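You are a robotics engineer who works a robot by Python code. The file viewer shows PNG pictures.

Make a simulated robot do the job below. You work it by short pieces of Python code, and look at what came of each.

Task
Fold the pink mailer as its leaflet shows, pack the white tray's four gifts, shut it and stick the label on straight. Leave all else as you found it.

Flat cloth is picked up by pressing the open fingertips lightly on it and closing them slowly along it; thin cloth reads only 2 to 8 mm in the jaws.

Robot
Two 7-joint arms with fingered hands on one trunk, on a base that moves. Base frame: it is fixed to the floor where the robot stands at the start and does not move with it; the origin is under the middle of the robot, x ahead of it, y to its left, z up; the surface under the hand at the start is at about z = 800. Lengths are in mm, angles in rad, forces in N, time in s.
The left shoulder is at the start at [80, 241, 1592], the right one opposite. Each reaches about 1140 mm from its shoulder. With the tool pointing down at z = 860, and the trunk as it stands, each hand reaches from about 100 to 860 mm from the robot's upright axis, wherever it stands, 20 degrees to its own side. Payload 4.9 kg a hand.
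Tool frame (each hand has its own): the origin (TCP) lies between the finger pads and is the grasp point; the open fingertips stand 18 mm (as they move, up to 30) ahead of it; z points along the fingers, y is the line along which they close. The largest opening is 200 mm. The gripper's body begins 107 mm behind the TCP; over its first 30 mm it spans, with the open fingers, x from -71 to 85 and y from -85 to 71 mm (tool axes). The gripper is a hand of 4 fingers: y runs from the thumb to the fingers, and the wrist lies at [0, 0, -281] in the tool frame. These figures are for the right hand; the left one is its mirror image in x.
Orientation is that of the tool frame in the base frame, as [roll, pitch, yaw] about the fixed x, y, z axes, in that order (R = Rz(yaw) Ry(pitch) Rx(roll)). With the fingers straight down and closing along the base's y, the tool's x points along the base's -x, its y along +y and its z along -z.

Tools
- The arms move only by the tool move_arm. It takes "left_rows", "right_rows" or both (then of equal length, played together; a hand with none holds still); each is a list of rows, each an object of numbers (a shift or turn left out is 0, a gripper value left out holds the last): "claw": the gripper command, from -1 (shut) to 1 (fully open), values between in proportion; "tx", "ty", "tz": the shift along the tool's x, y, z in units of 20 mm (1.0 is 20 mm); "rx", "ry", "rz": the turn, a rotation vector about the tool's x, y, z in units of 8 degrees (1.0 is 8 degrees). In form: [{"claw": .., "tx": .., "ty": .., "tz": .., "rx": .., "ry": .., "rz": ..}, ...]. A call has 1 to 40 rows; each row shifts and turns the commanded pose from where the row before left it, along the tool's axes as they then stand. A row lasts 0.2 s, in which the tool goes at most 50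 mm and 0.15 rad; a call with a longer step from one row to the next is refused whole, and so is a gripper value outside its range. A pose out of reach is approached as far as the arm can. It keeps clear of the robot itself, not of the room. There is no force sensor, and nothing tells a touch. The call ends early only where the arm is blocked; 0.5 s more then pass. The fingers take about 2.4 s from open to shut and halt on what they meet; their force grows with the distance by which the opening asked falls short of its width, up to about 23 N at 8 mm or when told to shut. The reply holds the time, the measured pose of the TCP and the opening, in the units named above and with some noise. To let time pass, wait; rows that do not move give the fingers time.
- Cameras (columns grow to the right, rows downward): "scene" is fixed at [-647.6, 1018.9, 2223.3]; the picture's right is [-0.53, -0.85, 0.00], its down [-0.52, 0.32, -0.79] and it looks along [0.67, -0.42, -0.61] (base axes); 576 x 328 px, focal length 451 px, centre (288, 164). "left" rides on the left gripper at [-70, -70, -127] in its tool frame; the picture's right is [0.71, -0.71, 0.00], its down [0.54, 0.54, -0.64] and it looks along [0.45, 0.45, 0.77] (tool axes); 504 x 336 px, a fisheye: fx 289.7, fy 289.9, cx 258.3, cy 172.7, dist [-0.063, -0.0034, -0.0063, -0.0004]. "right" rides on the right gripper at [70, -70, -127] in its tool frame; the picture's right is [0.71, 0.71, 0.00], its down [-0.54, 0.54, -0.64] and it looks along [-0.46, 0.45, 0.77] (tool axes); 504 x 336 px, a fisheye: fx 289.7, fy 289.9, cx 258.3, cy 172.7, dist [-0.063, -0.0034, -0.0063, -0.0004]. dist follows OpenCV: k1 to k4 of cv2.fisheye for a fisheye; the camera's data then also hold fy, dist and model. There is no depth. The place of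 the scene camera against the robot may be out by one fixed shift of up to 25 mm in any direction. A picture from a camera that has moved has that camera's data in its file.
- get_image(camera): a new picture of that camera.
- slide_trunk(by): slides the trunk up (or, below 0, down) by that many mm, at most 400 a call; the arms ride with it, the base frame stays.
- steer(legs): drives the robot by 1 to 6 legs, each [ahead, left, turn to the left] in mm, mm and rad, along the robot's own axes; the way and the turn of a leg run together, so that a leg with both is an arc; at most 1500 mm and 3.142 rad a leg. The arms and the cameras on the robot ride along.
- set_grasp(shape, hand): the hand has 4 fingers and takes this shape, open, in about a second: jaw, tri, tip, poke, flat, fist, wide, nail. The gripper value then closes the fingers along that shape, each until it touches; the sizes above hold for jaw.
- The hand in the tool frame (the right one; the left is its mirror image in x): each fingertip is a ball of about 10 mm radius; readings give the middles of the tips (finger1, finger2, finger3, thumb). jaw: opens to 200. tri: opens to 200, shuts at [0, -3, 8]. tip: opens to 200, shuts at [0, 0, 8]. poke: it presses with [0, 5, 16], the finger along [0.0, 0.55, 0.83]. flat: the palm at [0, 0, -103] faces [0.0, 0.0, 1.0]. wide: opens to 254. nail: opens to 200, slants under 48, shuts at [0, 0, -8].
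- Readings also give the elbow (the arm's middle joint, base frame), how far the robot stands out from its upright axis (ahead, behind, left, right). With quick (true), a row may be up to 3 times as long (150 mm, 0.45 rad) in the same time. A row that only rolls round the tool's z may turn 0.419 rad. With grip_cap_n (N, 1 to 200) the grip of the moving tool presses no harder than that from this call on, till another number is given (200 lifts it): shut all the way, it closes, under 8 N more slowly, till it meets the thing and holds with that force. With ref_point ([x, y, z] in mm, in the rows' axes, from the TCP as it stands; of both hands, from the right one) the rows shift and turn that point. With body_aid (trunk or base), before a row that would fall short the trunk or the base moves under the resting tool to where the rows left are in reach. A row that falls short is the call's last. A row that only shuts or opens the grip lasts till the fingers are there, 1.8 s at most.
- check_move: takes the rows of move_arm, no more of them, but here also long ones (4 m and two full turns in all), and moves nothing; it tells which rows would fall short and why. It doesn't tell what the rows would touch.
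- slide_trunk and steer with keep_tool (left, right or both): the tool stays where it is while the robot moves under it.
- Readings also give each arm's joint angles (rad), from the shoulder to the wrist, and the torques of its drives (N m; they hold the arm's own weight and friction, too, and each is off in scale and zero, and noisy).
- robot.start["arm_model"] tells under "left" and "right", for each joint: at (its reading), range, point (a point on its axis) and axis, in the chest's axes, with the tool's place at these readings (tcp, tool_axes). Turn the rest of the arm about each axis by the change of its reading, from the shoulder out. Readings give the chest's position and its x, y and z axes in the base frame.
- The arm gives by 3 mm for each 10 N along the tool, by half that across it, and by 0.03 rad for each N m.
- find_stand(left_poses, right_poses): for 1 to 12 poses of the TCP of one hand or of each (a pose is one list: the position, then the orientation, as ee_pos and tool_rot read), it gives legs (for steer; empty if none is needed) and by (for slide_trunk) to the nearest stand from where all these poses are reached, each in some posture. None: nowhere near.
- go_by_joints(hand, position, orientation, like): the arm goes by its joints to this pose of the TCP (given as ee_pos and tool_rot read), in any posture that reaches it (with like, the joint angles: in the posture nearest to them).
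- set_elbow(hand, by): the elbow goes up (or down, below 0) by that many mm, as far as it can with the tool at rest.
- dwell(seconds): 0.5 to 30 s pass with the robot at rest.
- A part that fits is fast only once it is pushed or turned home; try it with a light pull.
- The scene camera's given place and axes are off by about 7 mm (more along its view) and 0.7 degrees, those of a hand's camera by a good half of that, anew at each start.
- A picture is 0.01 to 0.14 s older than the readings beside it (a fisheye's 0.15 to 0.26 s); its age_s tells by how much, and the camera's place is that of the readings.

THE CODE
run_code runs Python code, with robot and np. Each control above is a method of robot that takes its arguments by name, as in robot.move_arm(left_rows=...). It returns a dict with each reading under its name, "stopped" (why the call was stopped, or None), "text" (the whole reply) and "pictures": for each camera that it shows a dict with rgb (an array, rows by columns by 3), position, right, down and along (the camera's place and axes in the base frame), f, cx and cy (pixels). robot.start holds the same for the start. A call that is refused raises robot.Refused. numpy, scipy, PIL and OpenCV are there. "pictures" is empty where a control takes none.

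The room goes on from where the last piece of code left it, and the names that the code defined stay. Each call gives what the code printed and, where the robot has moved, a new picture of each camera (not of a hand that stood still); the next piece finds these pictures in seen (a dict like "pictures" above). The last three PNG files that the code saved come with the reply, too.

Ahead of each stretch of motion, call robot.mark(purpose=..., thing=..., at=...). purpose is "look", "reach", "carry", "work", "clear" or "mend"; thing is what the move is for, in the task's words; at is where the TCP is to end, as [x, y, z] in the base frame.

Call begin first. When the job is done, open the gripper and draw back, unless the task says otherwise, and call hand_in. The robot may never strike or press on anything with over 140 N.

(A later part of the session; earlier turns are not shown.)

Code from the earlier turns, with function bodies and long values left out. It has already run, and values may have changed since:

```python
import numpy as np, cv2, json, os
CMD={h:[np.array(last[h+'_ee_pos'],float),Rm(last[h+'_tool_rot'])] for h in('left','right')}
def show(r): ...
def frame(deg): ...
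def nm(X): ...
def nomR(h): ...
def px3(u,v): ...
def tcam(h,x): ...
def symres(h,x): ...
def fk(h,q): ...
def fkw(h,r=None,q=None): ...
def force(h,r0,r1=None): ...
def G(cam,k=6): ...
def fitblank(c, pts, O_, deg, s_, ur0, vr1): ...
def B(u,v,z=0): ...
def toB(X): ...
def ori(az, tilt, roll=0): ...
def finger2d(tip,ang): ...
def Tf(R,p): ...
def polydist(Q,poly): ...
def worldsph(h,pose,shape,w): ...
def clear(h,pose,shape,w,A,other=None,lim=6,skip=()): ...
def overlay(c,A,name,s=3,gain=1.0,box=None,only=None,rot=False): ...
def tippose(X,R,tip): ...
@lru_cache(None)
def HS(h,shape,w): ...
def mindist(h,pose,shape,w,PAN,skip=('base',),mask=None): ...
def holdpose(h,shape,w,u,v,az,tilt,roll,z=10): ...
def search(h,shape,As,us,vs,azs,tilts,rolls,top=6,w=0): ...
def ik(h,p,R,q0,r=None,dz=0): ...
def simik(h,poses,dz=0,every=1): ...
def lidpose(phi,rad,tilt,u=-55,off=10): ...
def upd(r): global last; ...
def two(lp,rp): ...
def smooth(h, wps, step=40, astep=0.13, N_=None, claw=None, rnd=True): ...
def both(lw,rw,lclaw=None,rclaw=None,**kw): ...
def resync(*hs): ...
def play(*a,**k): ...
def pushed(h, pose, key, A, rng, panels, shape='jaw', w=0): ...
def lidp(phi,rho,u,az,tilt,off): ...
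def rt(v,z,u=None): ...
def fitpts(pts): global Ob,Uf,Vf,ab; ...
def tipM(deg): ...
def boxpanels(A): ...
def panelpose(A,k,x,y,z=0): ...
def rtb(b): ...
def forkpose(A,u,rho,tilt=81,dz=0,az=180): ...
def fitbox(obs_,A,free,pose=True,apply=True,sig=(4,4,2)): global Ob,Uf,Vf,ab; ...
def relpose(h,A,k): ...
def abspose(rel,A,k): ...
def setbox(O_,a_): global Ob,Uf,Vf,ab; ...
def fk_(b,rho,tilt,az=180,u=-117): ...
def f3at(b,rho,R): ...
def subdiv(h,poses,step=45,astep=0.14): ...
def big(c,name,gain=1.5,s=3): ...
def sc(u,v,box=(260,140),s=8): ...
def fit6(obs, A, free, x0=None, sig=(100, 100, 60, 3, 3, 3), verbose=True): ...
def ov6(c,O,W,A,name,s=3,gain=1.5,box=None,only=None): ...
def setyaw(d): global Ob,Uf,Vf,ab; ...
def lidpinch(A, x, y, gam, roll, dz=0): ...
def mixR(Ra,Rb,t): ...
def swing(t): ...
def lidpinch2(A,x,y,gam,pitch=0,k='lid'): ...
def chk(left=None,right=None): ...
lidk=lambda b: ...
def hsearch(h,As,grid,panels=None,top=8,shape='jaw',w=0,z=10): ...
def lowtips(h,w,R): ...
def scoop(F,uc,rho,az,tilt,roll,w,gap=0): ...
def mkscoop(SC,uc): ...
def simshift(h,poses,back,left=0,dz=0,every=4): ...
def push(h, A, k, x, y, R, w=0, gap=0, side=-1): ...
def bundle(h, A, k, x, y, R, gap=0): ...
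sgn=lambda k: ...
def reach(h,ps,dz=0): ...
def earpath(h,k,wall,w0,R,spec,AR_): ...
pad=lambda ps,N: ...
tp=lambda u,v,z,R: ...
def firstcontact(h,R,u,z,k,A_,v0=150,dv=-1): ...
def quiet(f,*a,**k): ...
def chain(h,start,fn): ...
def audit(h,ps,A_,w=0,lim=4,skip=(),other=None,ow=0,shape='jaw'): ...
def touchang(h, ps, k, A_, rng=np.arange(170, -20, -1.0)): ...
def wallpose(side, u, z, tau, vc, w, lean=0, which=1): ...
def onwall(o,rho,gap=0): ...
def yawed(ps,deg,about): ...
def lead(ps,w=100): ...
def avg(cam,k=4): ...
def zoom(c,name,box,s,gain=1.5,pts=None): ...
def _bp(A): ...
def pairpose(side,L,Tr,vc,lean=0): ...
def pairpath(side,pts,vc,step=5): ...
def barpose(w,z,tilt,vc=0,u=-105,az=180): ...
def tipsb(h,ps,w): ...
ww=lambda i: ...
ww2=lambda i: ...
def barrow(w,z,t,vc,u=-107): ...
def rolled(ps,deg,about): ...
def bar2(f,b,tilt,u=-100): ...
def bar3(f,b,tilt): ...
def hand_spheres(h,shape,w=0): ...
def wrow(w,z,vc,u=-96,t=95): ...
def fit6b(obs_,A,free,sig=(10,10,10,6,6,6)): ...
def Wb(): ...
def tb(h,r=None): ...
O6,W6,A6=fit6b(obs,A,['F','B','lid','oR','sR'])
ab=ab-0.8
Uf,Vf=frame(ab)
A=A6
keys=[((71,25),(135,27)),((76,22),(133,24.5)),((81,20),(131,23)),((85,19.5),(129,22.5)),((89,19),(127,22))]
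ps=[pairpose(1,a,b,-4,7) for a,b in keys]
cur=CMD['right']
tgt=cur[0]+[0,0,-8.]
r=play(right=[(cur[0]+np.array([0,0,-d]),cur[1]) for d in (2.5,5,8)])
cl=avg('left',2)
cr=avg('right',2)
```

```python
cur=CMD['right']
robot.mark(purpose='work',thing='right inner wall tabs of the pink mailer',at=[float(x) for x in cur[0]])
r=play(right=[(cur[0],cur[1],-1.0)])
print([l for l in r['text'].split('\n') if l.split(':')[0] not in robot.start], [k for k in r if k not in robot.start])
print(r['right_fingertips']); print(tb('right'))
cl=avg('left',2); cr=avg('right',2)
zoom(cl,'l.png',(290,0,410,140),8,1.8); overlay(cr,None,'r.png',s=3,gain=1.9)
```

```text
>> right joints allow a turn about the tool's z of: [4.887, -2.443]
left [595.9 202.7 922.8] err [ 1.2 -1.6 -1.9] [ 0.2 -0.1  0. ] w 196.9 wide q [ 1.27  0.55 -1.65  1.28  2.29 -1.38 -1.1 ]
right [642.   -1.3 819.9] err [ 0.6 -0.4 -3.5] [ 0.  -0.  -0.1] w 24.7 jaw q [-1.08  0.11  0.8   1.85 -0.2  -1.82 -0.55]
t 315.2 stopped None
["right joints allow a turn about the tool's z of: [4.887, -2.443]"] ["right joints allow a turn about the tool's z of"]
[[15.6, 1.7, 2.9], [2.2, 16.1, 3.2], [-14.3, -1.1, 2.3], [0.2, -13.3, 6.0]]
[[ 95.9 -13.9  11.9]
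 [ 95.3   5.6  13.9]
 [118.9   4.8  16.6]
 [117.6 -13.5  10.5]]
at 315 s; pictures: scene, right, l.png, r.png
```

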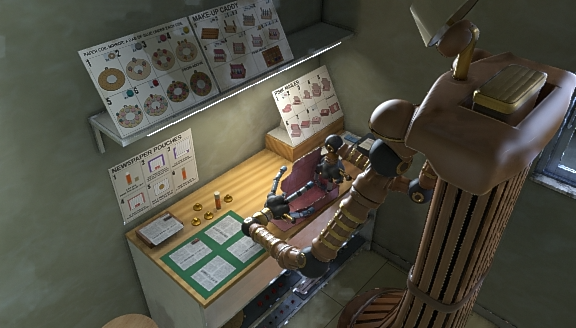

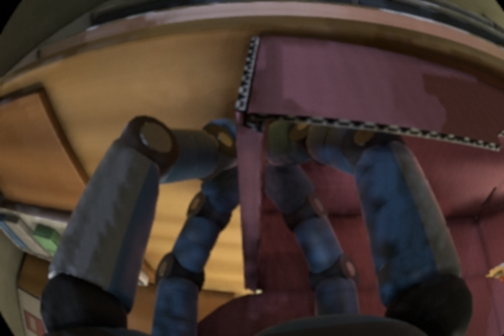

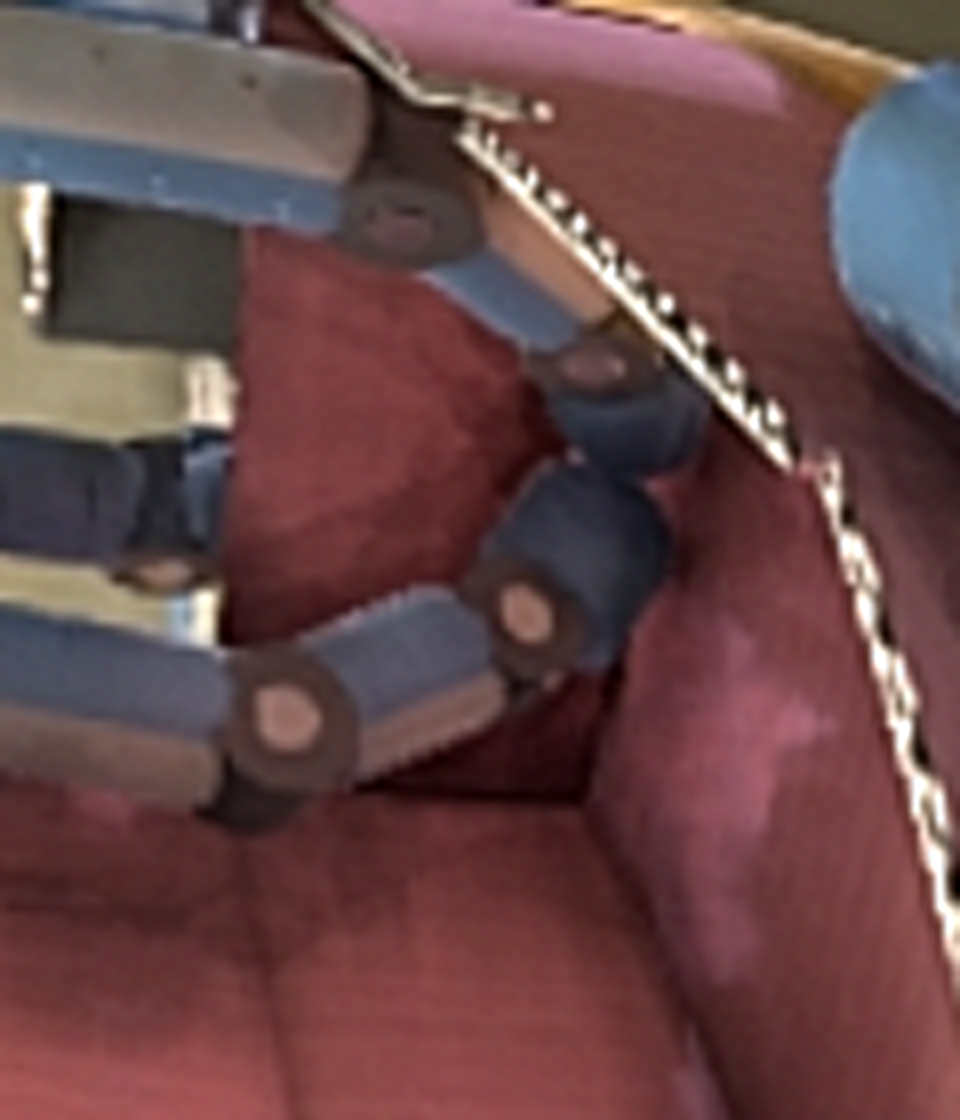

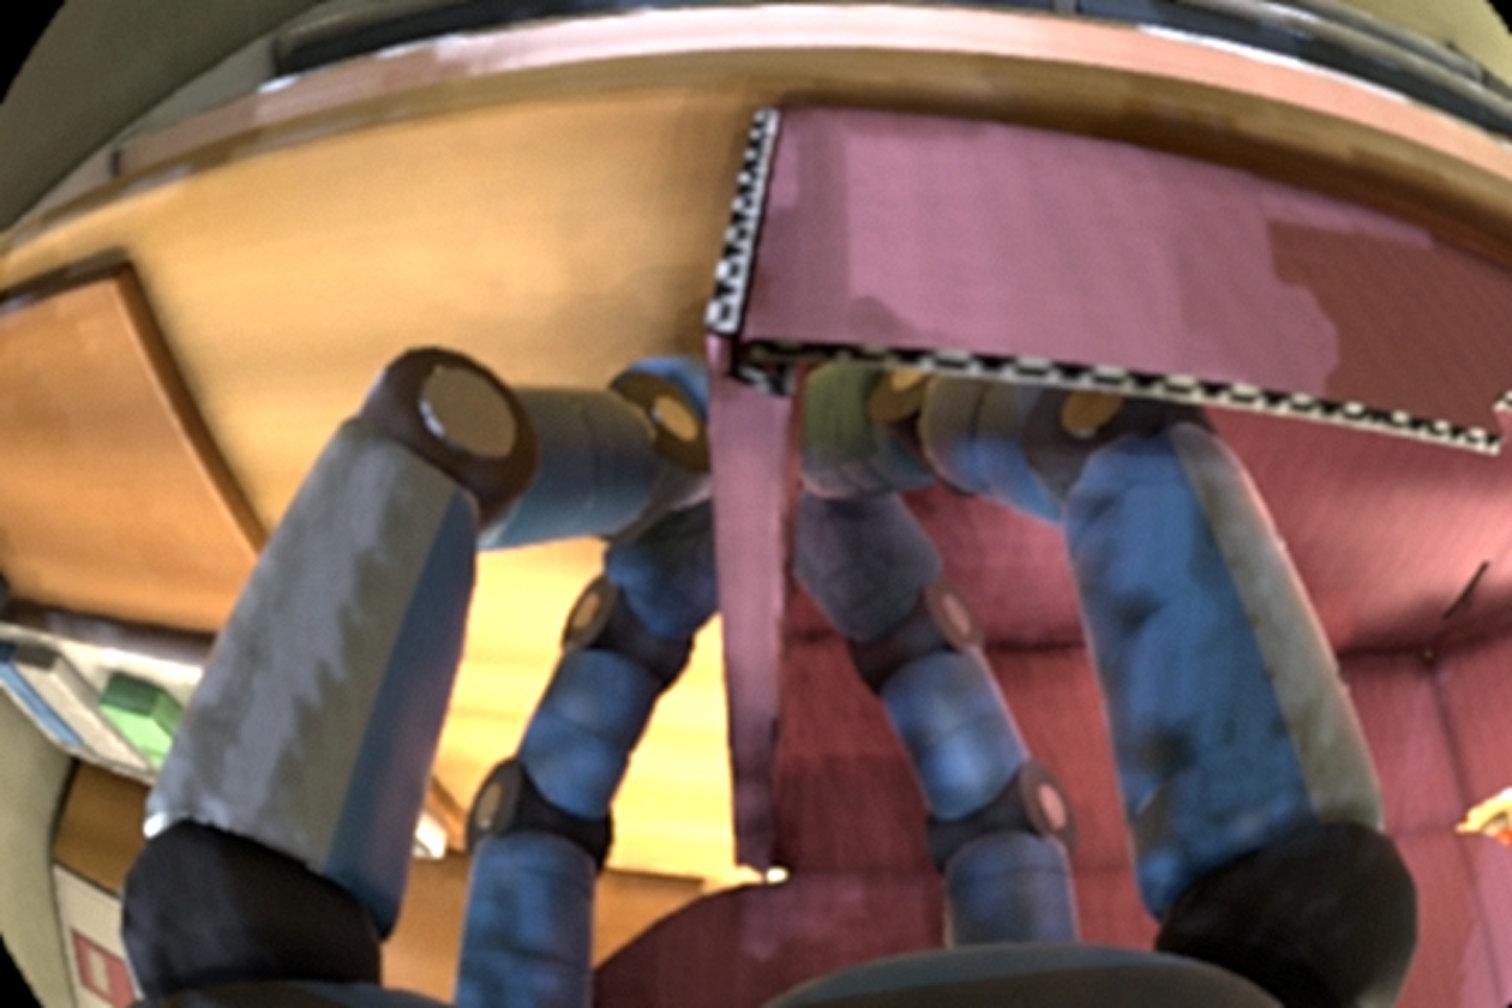

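```python
cur=CMD['right']
up_=cur[0]+np.array([0,0,17.])-Vf*0
robot.mark(purpose='work',thing='right inner wall tabs of the pink mailer',at=[float(x) for x in up_])
r=play(right=[(cur[0]+[0,0,1.],cur[1],-0.62),(cur[0]+[0,0,5.],cur[1],-0.62),(cur[0]+[0,0,12.],cur[1],-0.62),(up_,cur[1],-0.62)])
print(r['right_fingertips']); print(tb('right'))
cl=avg('left',2); cr=avg('right',2)
zoom(cl,'l.png',(290,0,410,140),8,1.8); overlay(cr,None,'r.png',s=3,gain=1.9)
```

```text
>> right joints allow a turn about the tool's z of: [4.887, -2.443]
left [595.4 203.6 923.8] err [ 0.7 -0.7 -0.9] [-0.2  0.  -0.2] w 196.4 wide q [ 1.27  0.55 -1.65  1.28  2.29 -1.38 -1.1 ]
right [ 6.430e+02 -8.000e-01  8.374e+02] err [ 1.6  0.1 -3. ] [ 0.1 -0.  -0.3] w 41.3 jaw q [-1.12  0.14  0.86  1.88 -0.22 -1.86 -0.57]
t 316.7 stopped None
[[37.8, -0.7, 9.2], [0.6, 32.7, 8.9], [-28.6, -0.5, 8.1], [0.1, -28.7, 8.9]]
[[ 82.1 -29.1  19.9]
 [ 85.   20.4  26.6]
 [128.9  16.8  30.4]
 [128.4 -23.   24.7]]
at 317 s; pictures: scene, right, l.png, r.png
```

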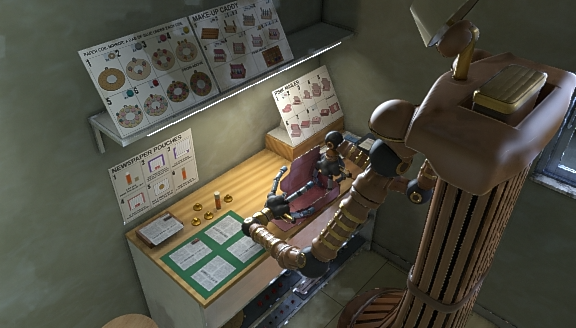

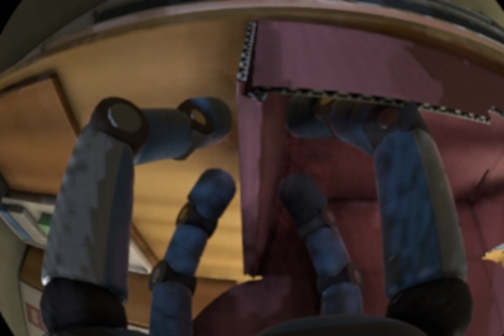

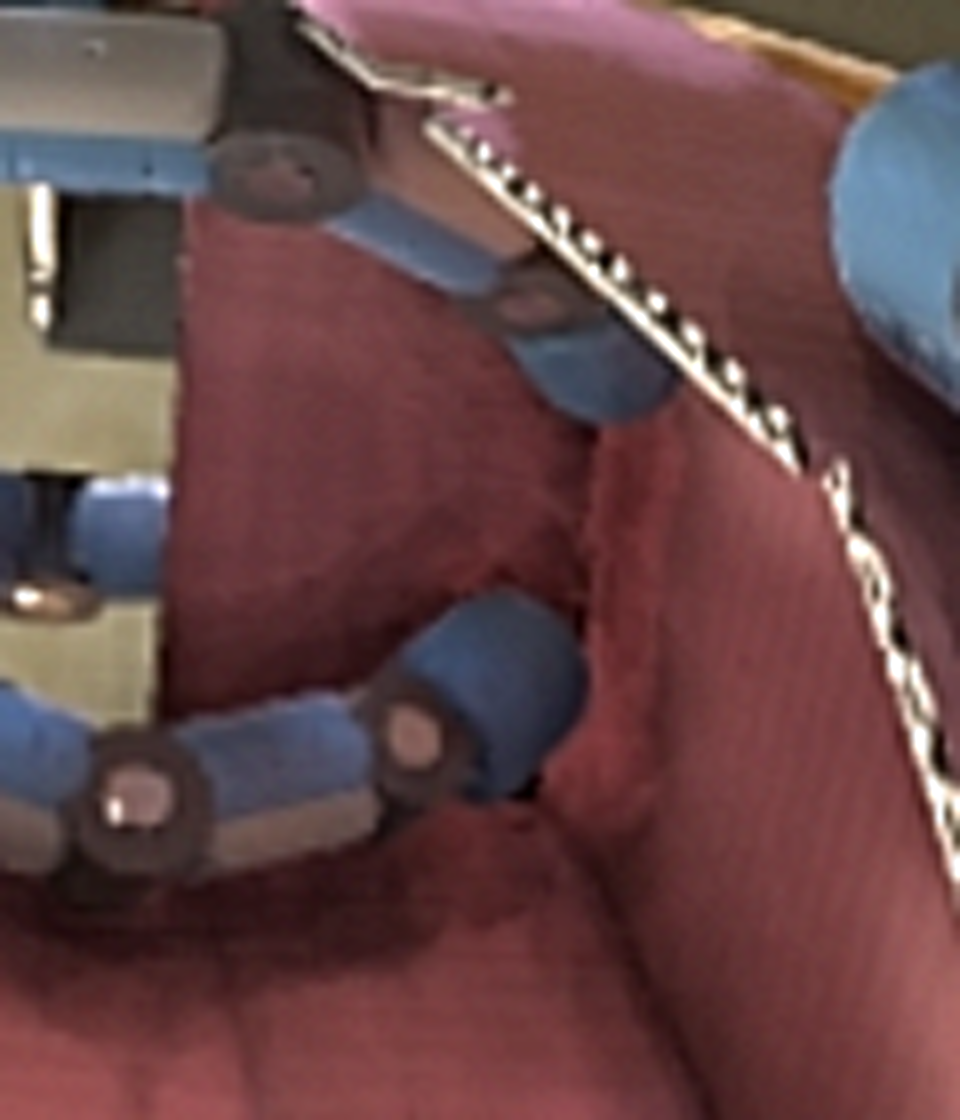

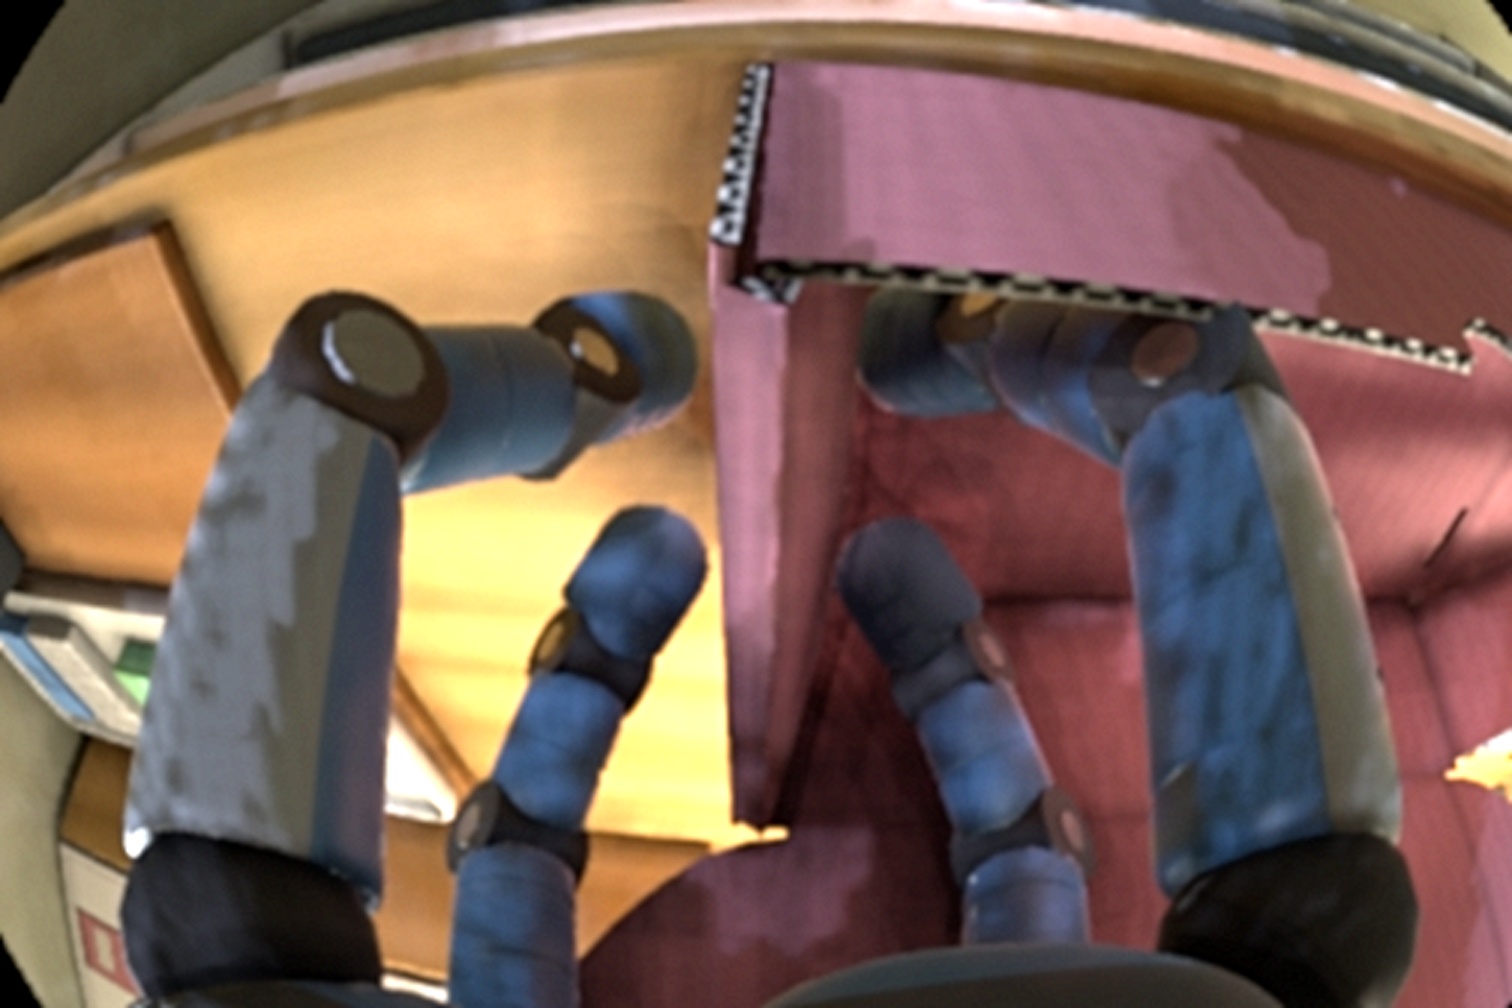

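```python
overlay(cl,None,'l.png',s=3,gain=1.6)
r=robot.dwell(seconds=0.5); upd(r); print(r['right_fingertips']); print(tb('right')); print(tb('left'))
cl=avg('left',2); cr=avg('right',2)
overlay(cl,A,'l.png',s=3,gain=1.6); overlay(cr,A,'r.png',s=3,gain=1.9)
```

```text
[[35.9, -1.1, 9.5], [0.0, 29.2, 8.0], [-28.6, -0.5, 8.1], [0.1, -28.7, 8.9]]
[[ 83.4 -28.2  19.8]
 [ 87.4  18.   27.4]
 [128.5  16.8  30.3]
 [128.1 -23.   24.5]]
[[ -98.6  -76.4  196. ]
 [-101.8   75.1  197.6]
 [ -89.    79.    43.8]
 [ -86.1  -76.8   44.9]]
at 317 s; pictures: scene, l.png, r.png
```

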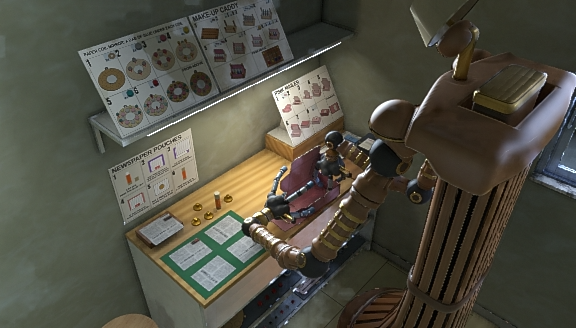

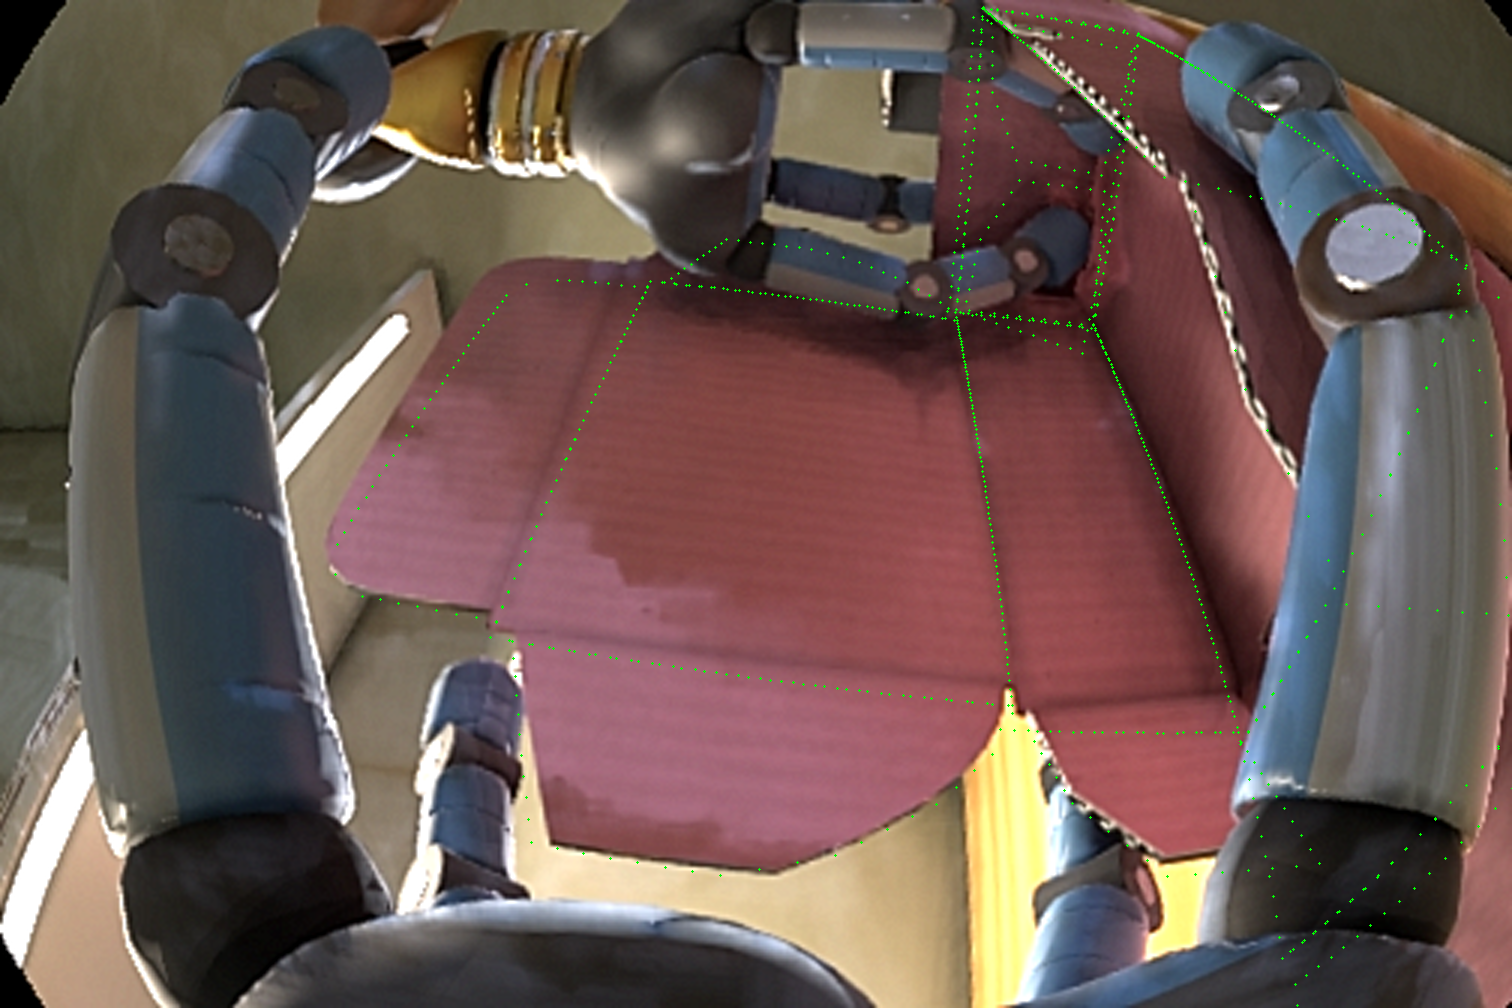

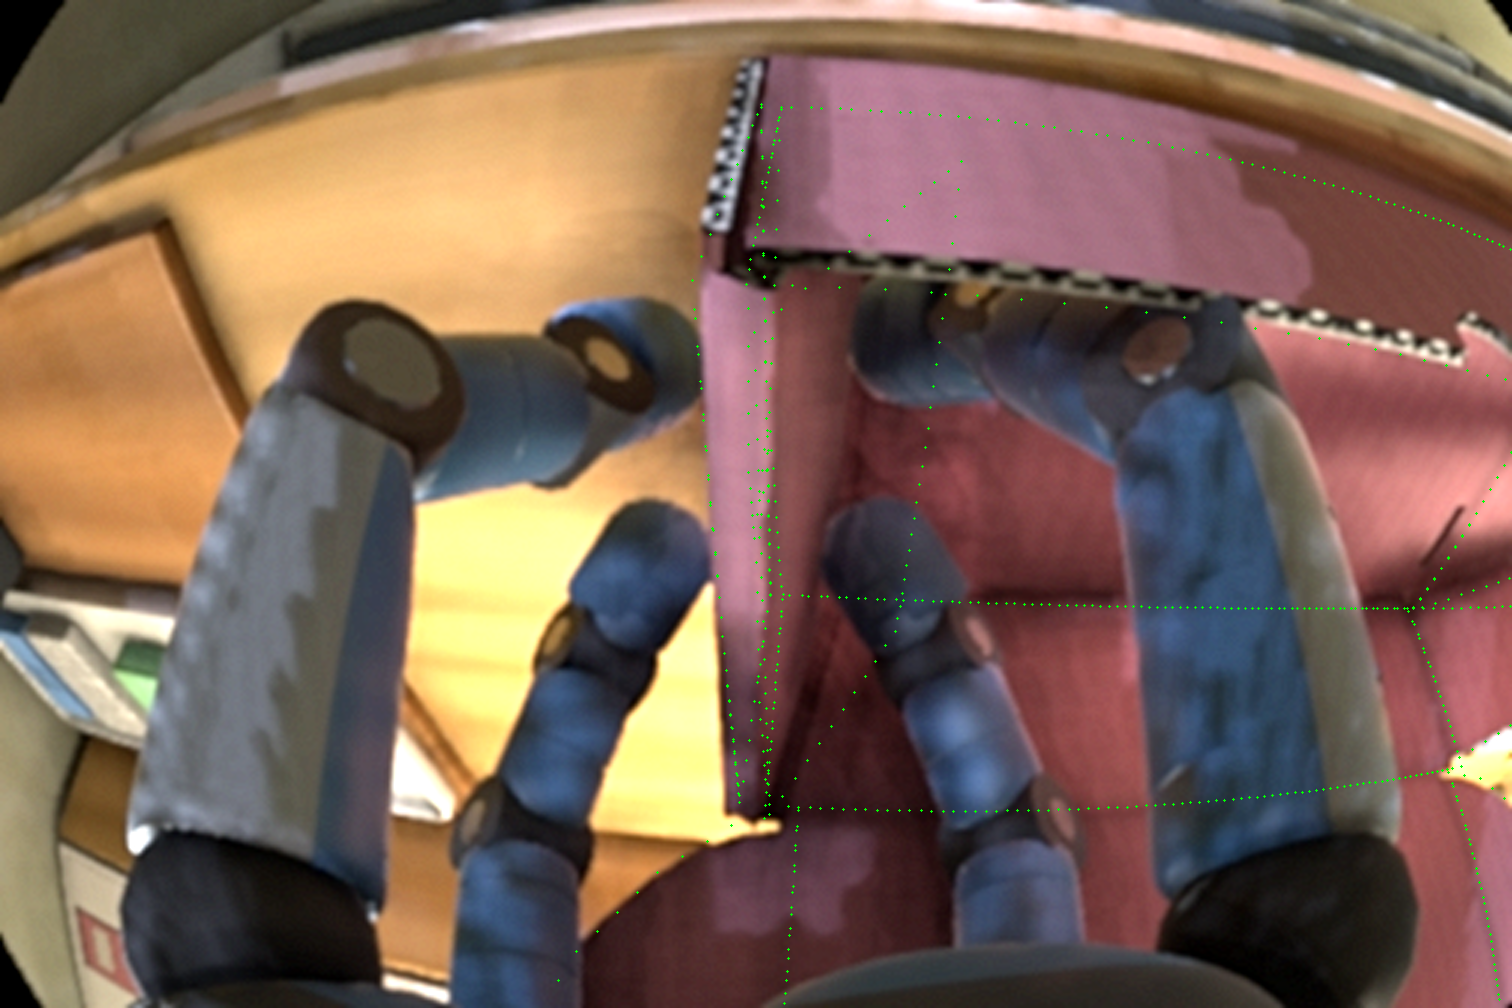

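```python
obs=[(cr,('F',-106,0),(768,58)),(cr,('F',-106,63.5),(752,262)),(cr,('lid',-98.5,0),(1443,773)),
     (cr,('oR',68,62.5),(718,228)),(cr,('oR',-68,62.5),(735,815)),(cr,('base',-102.4,21.5),(1461,508)),(cr,('base',-102.4,49),(1425,563)),
     (cl,('lid',-98.5,0),(1008,686)),(cl,('lid',-98.5,130),(489,627)),(cl,('B',106,0),(1072,308)),(cl,('B',-106,0),(1240,698)),(cl,('F',106,63.5),(1175,178))]
O6,W6,A6=fit6b(obs,A,['F','B','lid','oR'])
print('right wall base centre',toB(O6+W6@[109.5,0,0]).round(1),'top',toB(O6+W6@[103,0,66]).round(1), 'left edge',toB(O6+W6@[-109.5,0,0]).round(1))
print(nm(O6+W6@[109.5,-69,0]),nm(O6+W6@[-109.5,-69,0]))
```

```text
d [ 3.9 -6.8  3.5  1.  -2.1 -1.5] {'F': 93.5, 'B': 87.5, 'lid': 8.3, 'oR': 90.9} rms 1.21 [-0.4, 1.6, -1.2, 0.4, 0.3, -0.7, -0.3, -0.4, 0.2, 0.7, -0.3, -1.5, -1.2, 0.5, -0.1, 1.3, -2.0, 0.4, 2.4, -2.9, -0.9, 2.0, 0.0, -0.3]
right wall base centre [113.3  -9.6   7.6] top [104.3 -10.6  73.3] left edge [-105.5   -4.    -0.6]
[ 545.8 -169.4  809.3] [556.3  49.2 801.1]
at 317 s; pictures: none, as the robot has not moved
```

```python
Ob=np.array([O6[0],O6[1],803.]); ab=ab-1.5; Uf,Vf=frame(ab); A=A6; A['sR']=62; A['iR']=105
print(tb('right'), toB(CMD['right'][0]))
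keys=[((78,28),(124,29)),((72,36),(124,33)),((68,46),(124,38)),((69,56),(124,41))]
for vc in (0,-3):
  for lean in (7,10):
    print(vc,lean)
    for a,b in keys+[((87,37),(122,33)),((94,33),(120,30)),((94,20),(120,17))]:
        ps=pairpose(1,a,b,vc,lean); w=(ps[2]+1)*100
        print('   ',a,round(w),[c for c in clear('right',ps[:2],'jaw',int(w),A,lim=3,skip=('iR','oR','eFR','eBR','sR'))][:4])
```

```text
[[ 80.1 -19.3  19.8]
 [ 82.8  27.   27.4]
 [124.   26.8  30.3]
 [124.6 -13.   24.5]] [103.4099857    4.34043417  37.4045586 ]
0 7
    (78, 28) 45 [('F', 'f1m', 2)]
    (72, 36) 54 []
    (68, 46) 60 []
    (69, 56) 61 []
    (87, 37) 30 []
    (94, 33) 17 []
    (94, 20) 17 []
0 10
    (78, 28) 45 [('F', 'f1m', -1), ('F', 'f1p', 0)]
    (72, 36) 54 [('F', 'f1m', 2)]
    (68, 46) 60 []
    (69, 56) 61 []
    (87, 37) 30 []
    (94, 33) 17 []
    (94, 20) 17 [('F', 'f1p', 2)]
-3 7
    (78, 28) 45 [('F', 'f1m', -1), ('F', 'f1p', 2)]
    (72, 36) 54 [('F', 'f1m', 2)]
    (68, 46) 60 []
    (69, 56) 61 []
    (87, 37) 30 []
    (94, 33) 17 []
    (94, 20) 17 []
-3 10
    (78, 28) 45 [('F', 'f1m', -4), ('F', 'f1p', -2)]
    (72, 36) 54 [('F', 'f1m', -1)]
    (68, 46) 60 [('F', 'f1m', 3)]
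    (69, 56) 61 []
    (87, 37) 30 []
    (94, 33) 17 []
    (94, 20) 17 [('F', 'f1p', 0)]
at 317 s; pictures: none, as the robot has not moved
```

```python
keys=[((78,28),(125,29)),((72,36),(125,33)),((68,46),(125,38)),((68,56),(124,41))]
ps=[pairpose(1,a,b,2,6) for a,b in keys]
robot.mark(purpose='work',thing='right inner wall of the pink mailer',at=[float(x) for x in ps[-1][0]])
r=play(right=ps)
print(r['right_fingertips']); print(tb('right')); print(tb('left'))
cl=avg('left',2); cr=avg('right',2)
overlay(cl,A,'l.png',s=3,gain=1.6); overlay(cr,A,'r.png',s=3,gain=1.9)
```

```text
>> right joints allow a turn about the tool's z of: [5.236, -2.443]
left [595.6 203.9 923.7] err [ 0.9 -0.4 -1. ] [-0.1 -0.2  0.1] w 198.1 wide q [ 1.27  0.55 -1.65  1.28  2.29 -1.38 -1.1 ]
right [638.6   3.6 858.5] err [ 0.6 -0.2 -0.7] [ 0.   0.  -0.1] w 65.0 jaw q [-1.06  0.09  0.96  1.95  0.18 -1.86 -0.59]
t 318.8 stopped None
[[49.0, -0.4, 8.2], [0.1, 40.5, 8.6], [-40.6, -0.1, 8.4], [0.1, -41.0, 7.6]]
[[ 63.  -32.2  52.9]
 [ 68.5  31.1  57.6]
 [124.1  32.6  43. ]
 [124.3 -24.8  37.7]]
[[-100.5  -72.2  195.7]
 [-108.4   79.1  197.5]
 [ -97.    82.7   43.7]
 [ -87.5  -72.4   45.3]]
at 319 s; pictures: scene, right, l.png, r.png
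```

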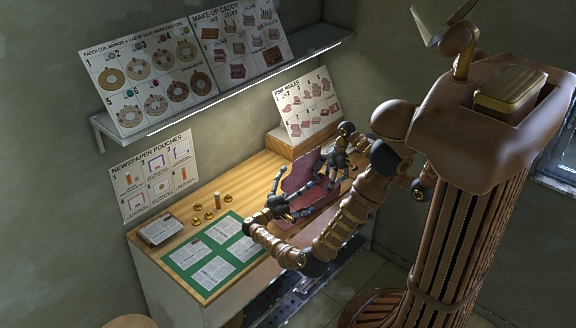

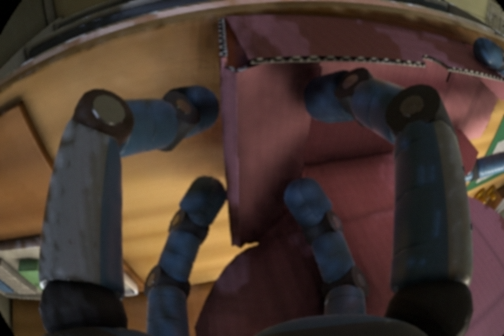

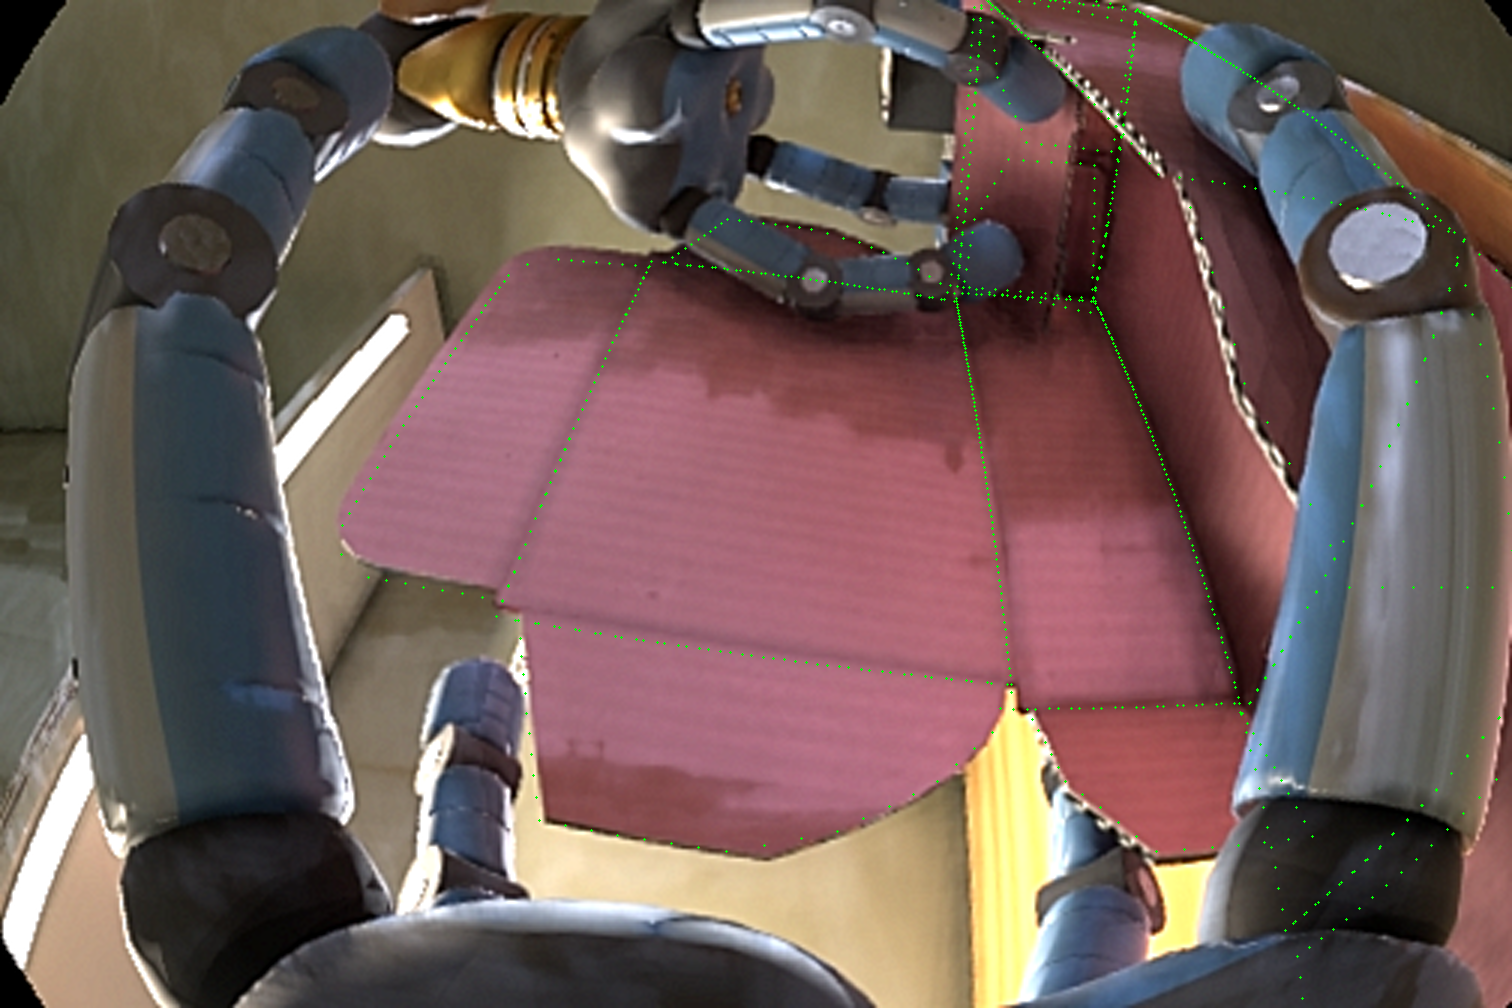

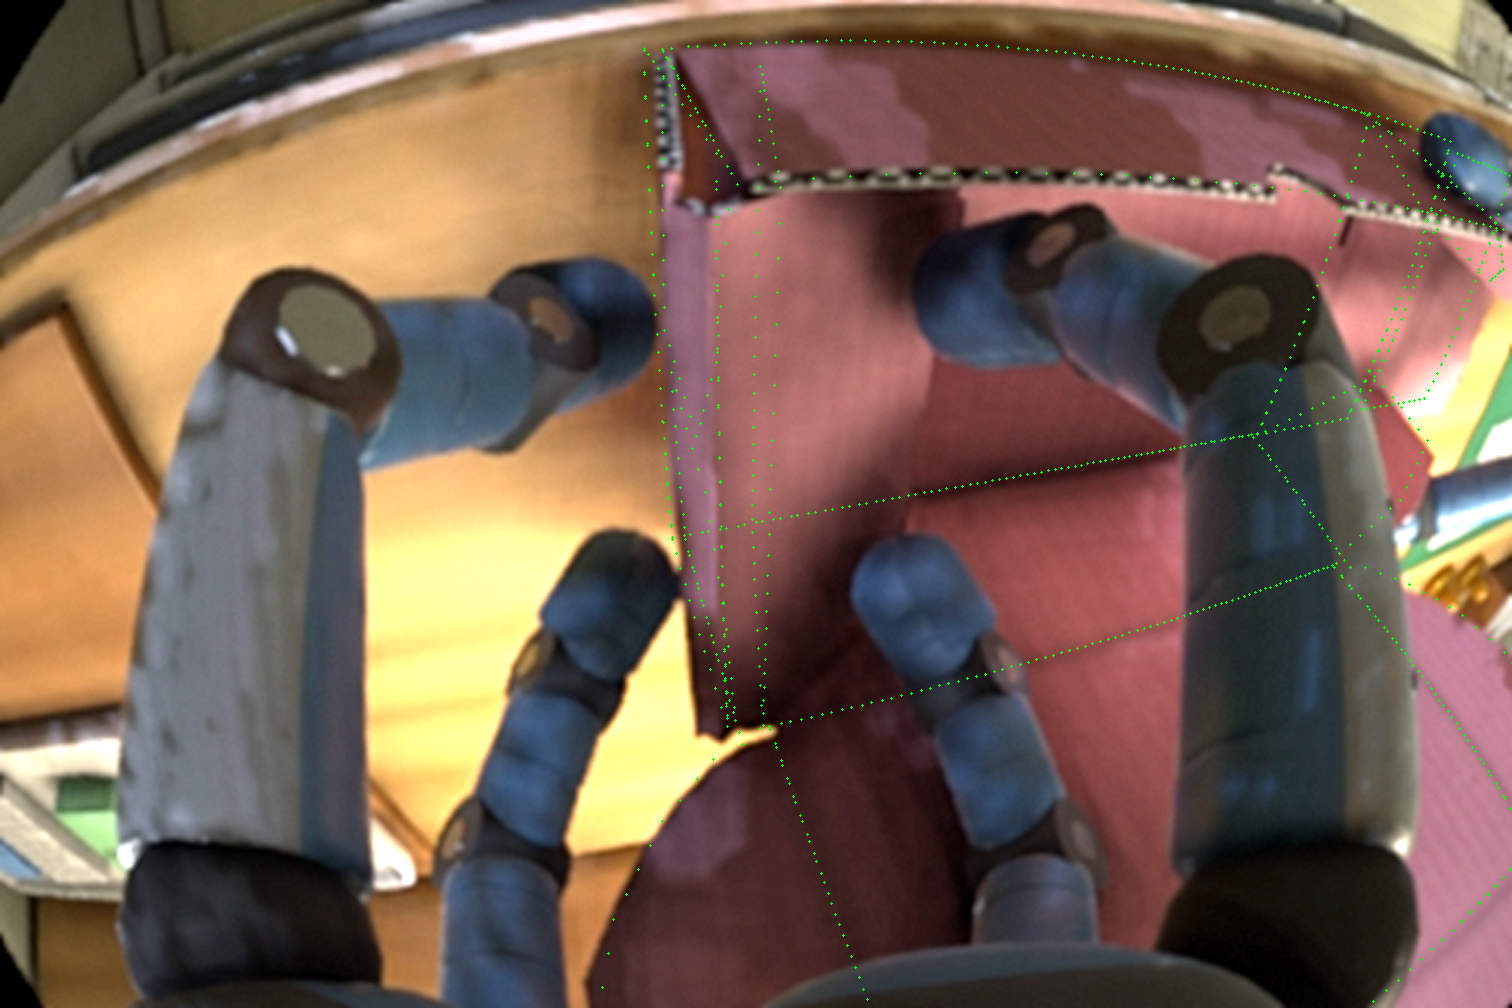

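```python
keys=[((72,49),(123,38)),((78,43),(122,35)),((83,39),(121,33)),((88,36),(120,31)),((91,35),(119,30))]
ps=[pairpose(1,a,b,2,6) for a,b in keys]
print([round((p[2]+1)*100) for p in ps])
robot.mark(purpose='work',thing='right inner wall of the pink mailer',at=[float(x) for x in ps[-1][0]])
r=play(right=ps+[(ps[-1][0],ps[-1][1],-1.0)])
print(r['right_fingertips']); print(tb('right')); print(tb('left'))
cl=avg('left',2); cr=avg('right',2)
overlay(cl,A,'l.png',s=3,gain=1.6); overlay(cr,None,'r.png',s=3,gain=1.9)
```

```text
[54, 43, 34, 26, 20]
  >> right joints allow a turn about the tool's z of: [5.061, -2.443]
left [595.7 204.5 922.9] err [ 1.   0.2 -1.8] [ 0.1  0.2 -0.3] w 195.9 wide q [ 1.27  0.55 -1.65  1.28  2.29 -1.38 -1.1 ]
right [640.   -3.9 840.7] err [ 0.8  0.5 -2.6] [-0.1 -0.2 -0.2] w 37.0 jaw q [-1.07  0.08  0.92  1.93  0.09 -1.83 -0.57]
t 321.2 stopped None
[[16.1, 0.7, 2.0], [2.3, 15.7, 2.5], [-17.3, -3.0, 3.8], [0.5, -19.1, 1.5]]
[[ 94.   -8.4  36.6]
 [ 93.1  11.8  38.5]
 [119.6  13.   32.6]
 [118.7 -11.1  32.5]]
[[-100.8  -70.4  194.7]
 [-108.    78.8  196.2]
 [ -95.7   83.4   42.9]
 [ -89.   -72.7   44.8]]
at 321 s; pictures: scene, right, l.png, r.png
```

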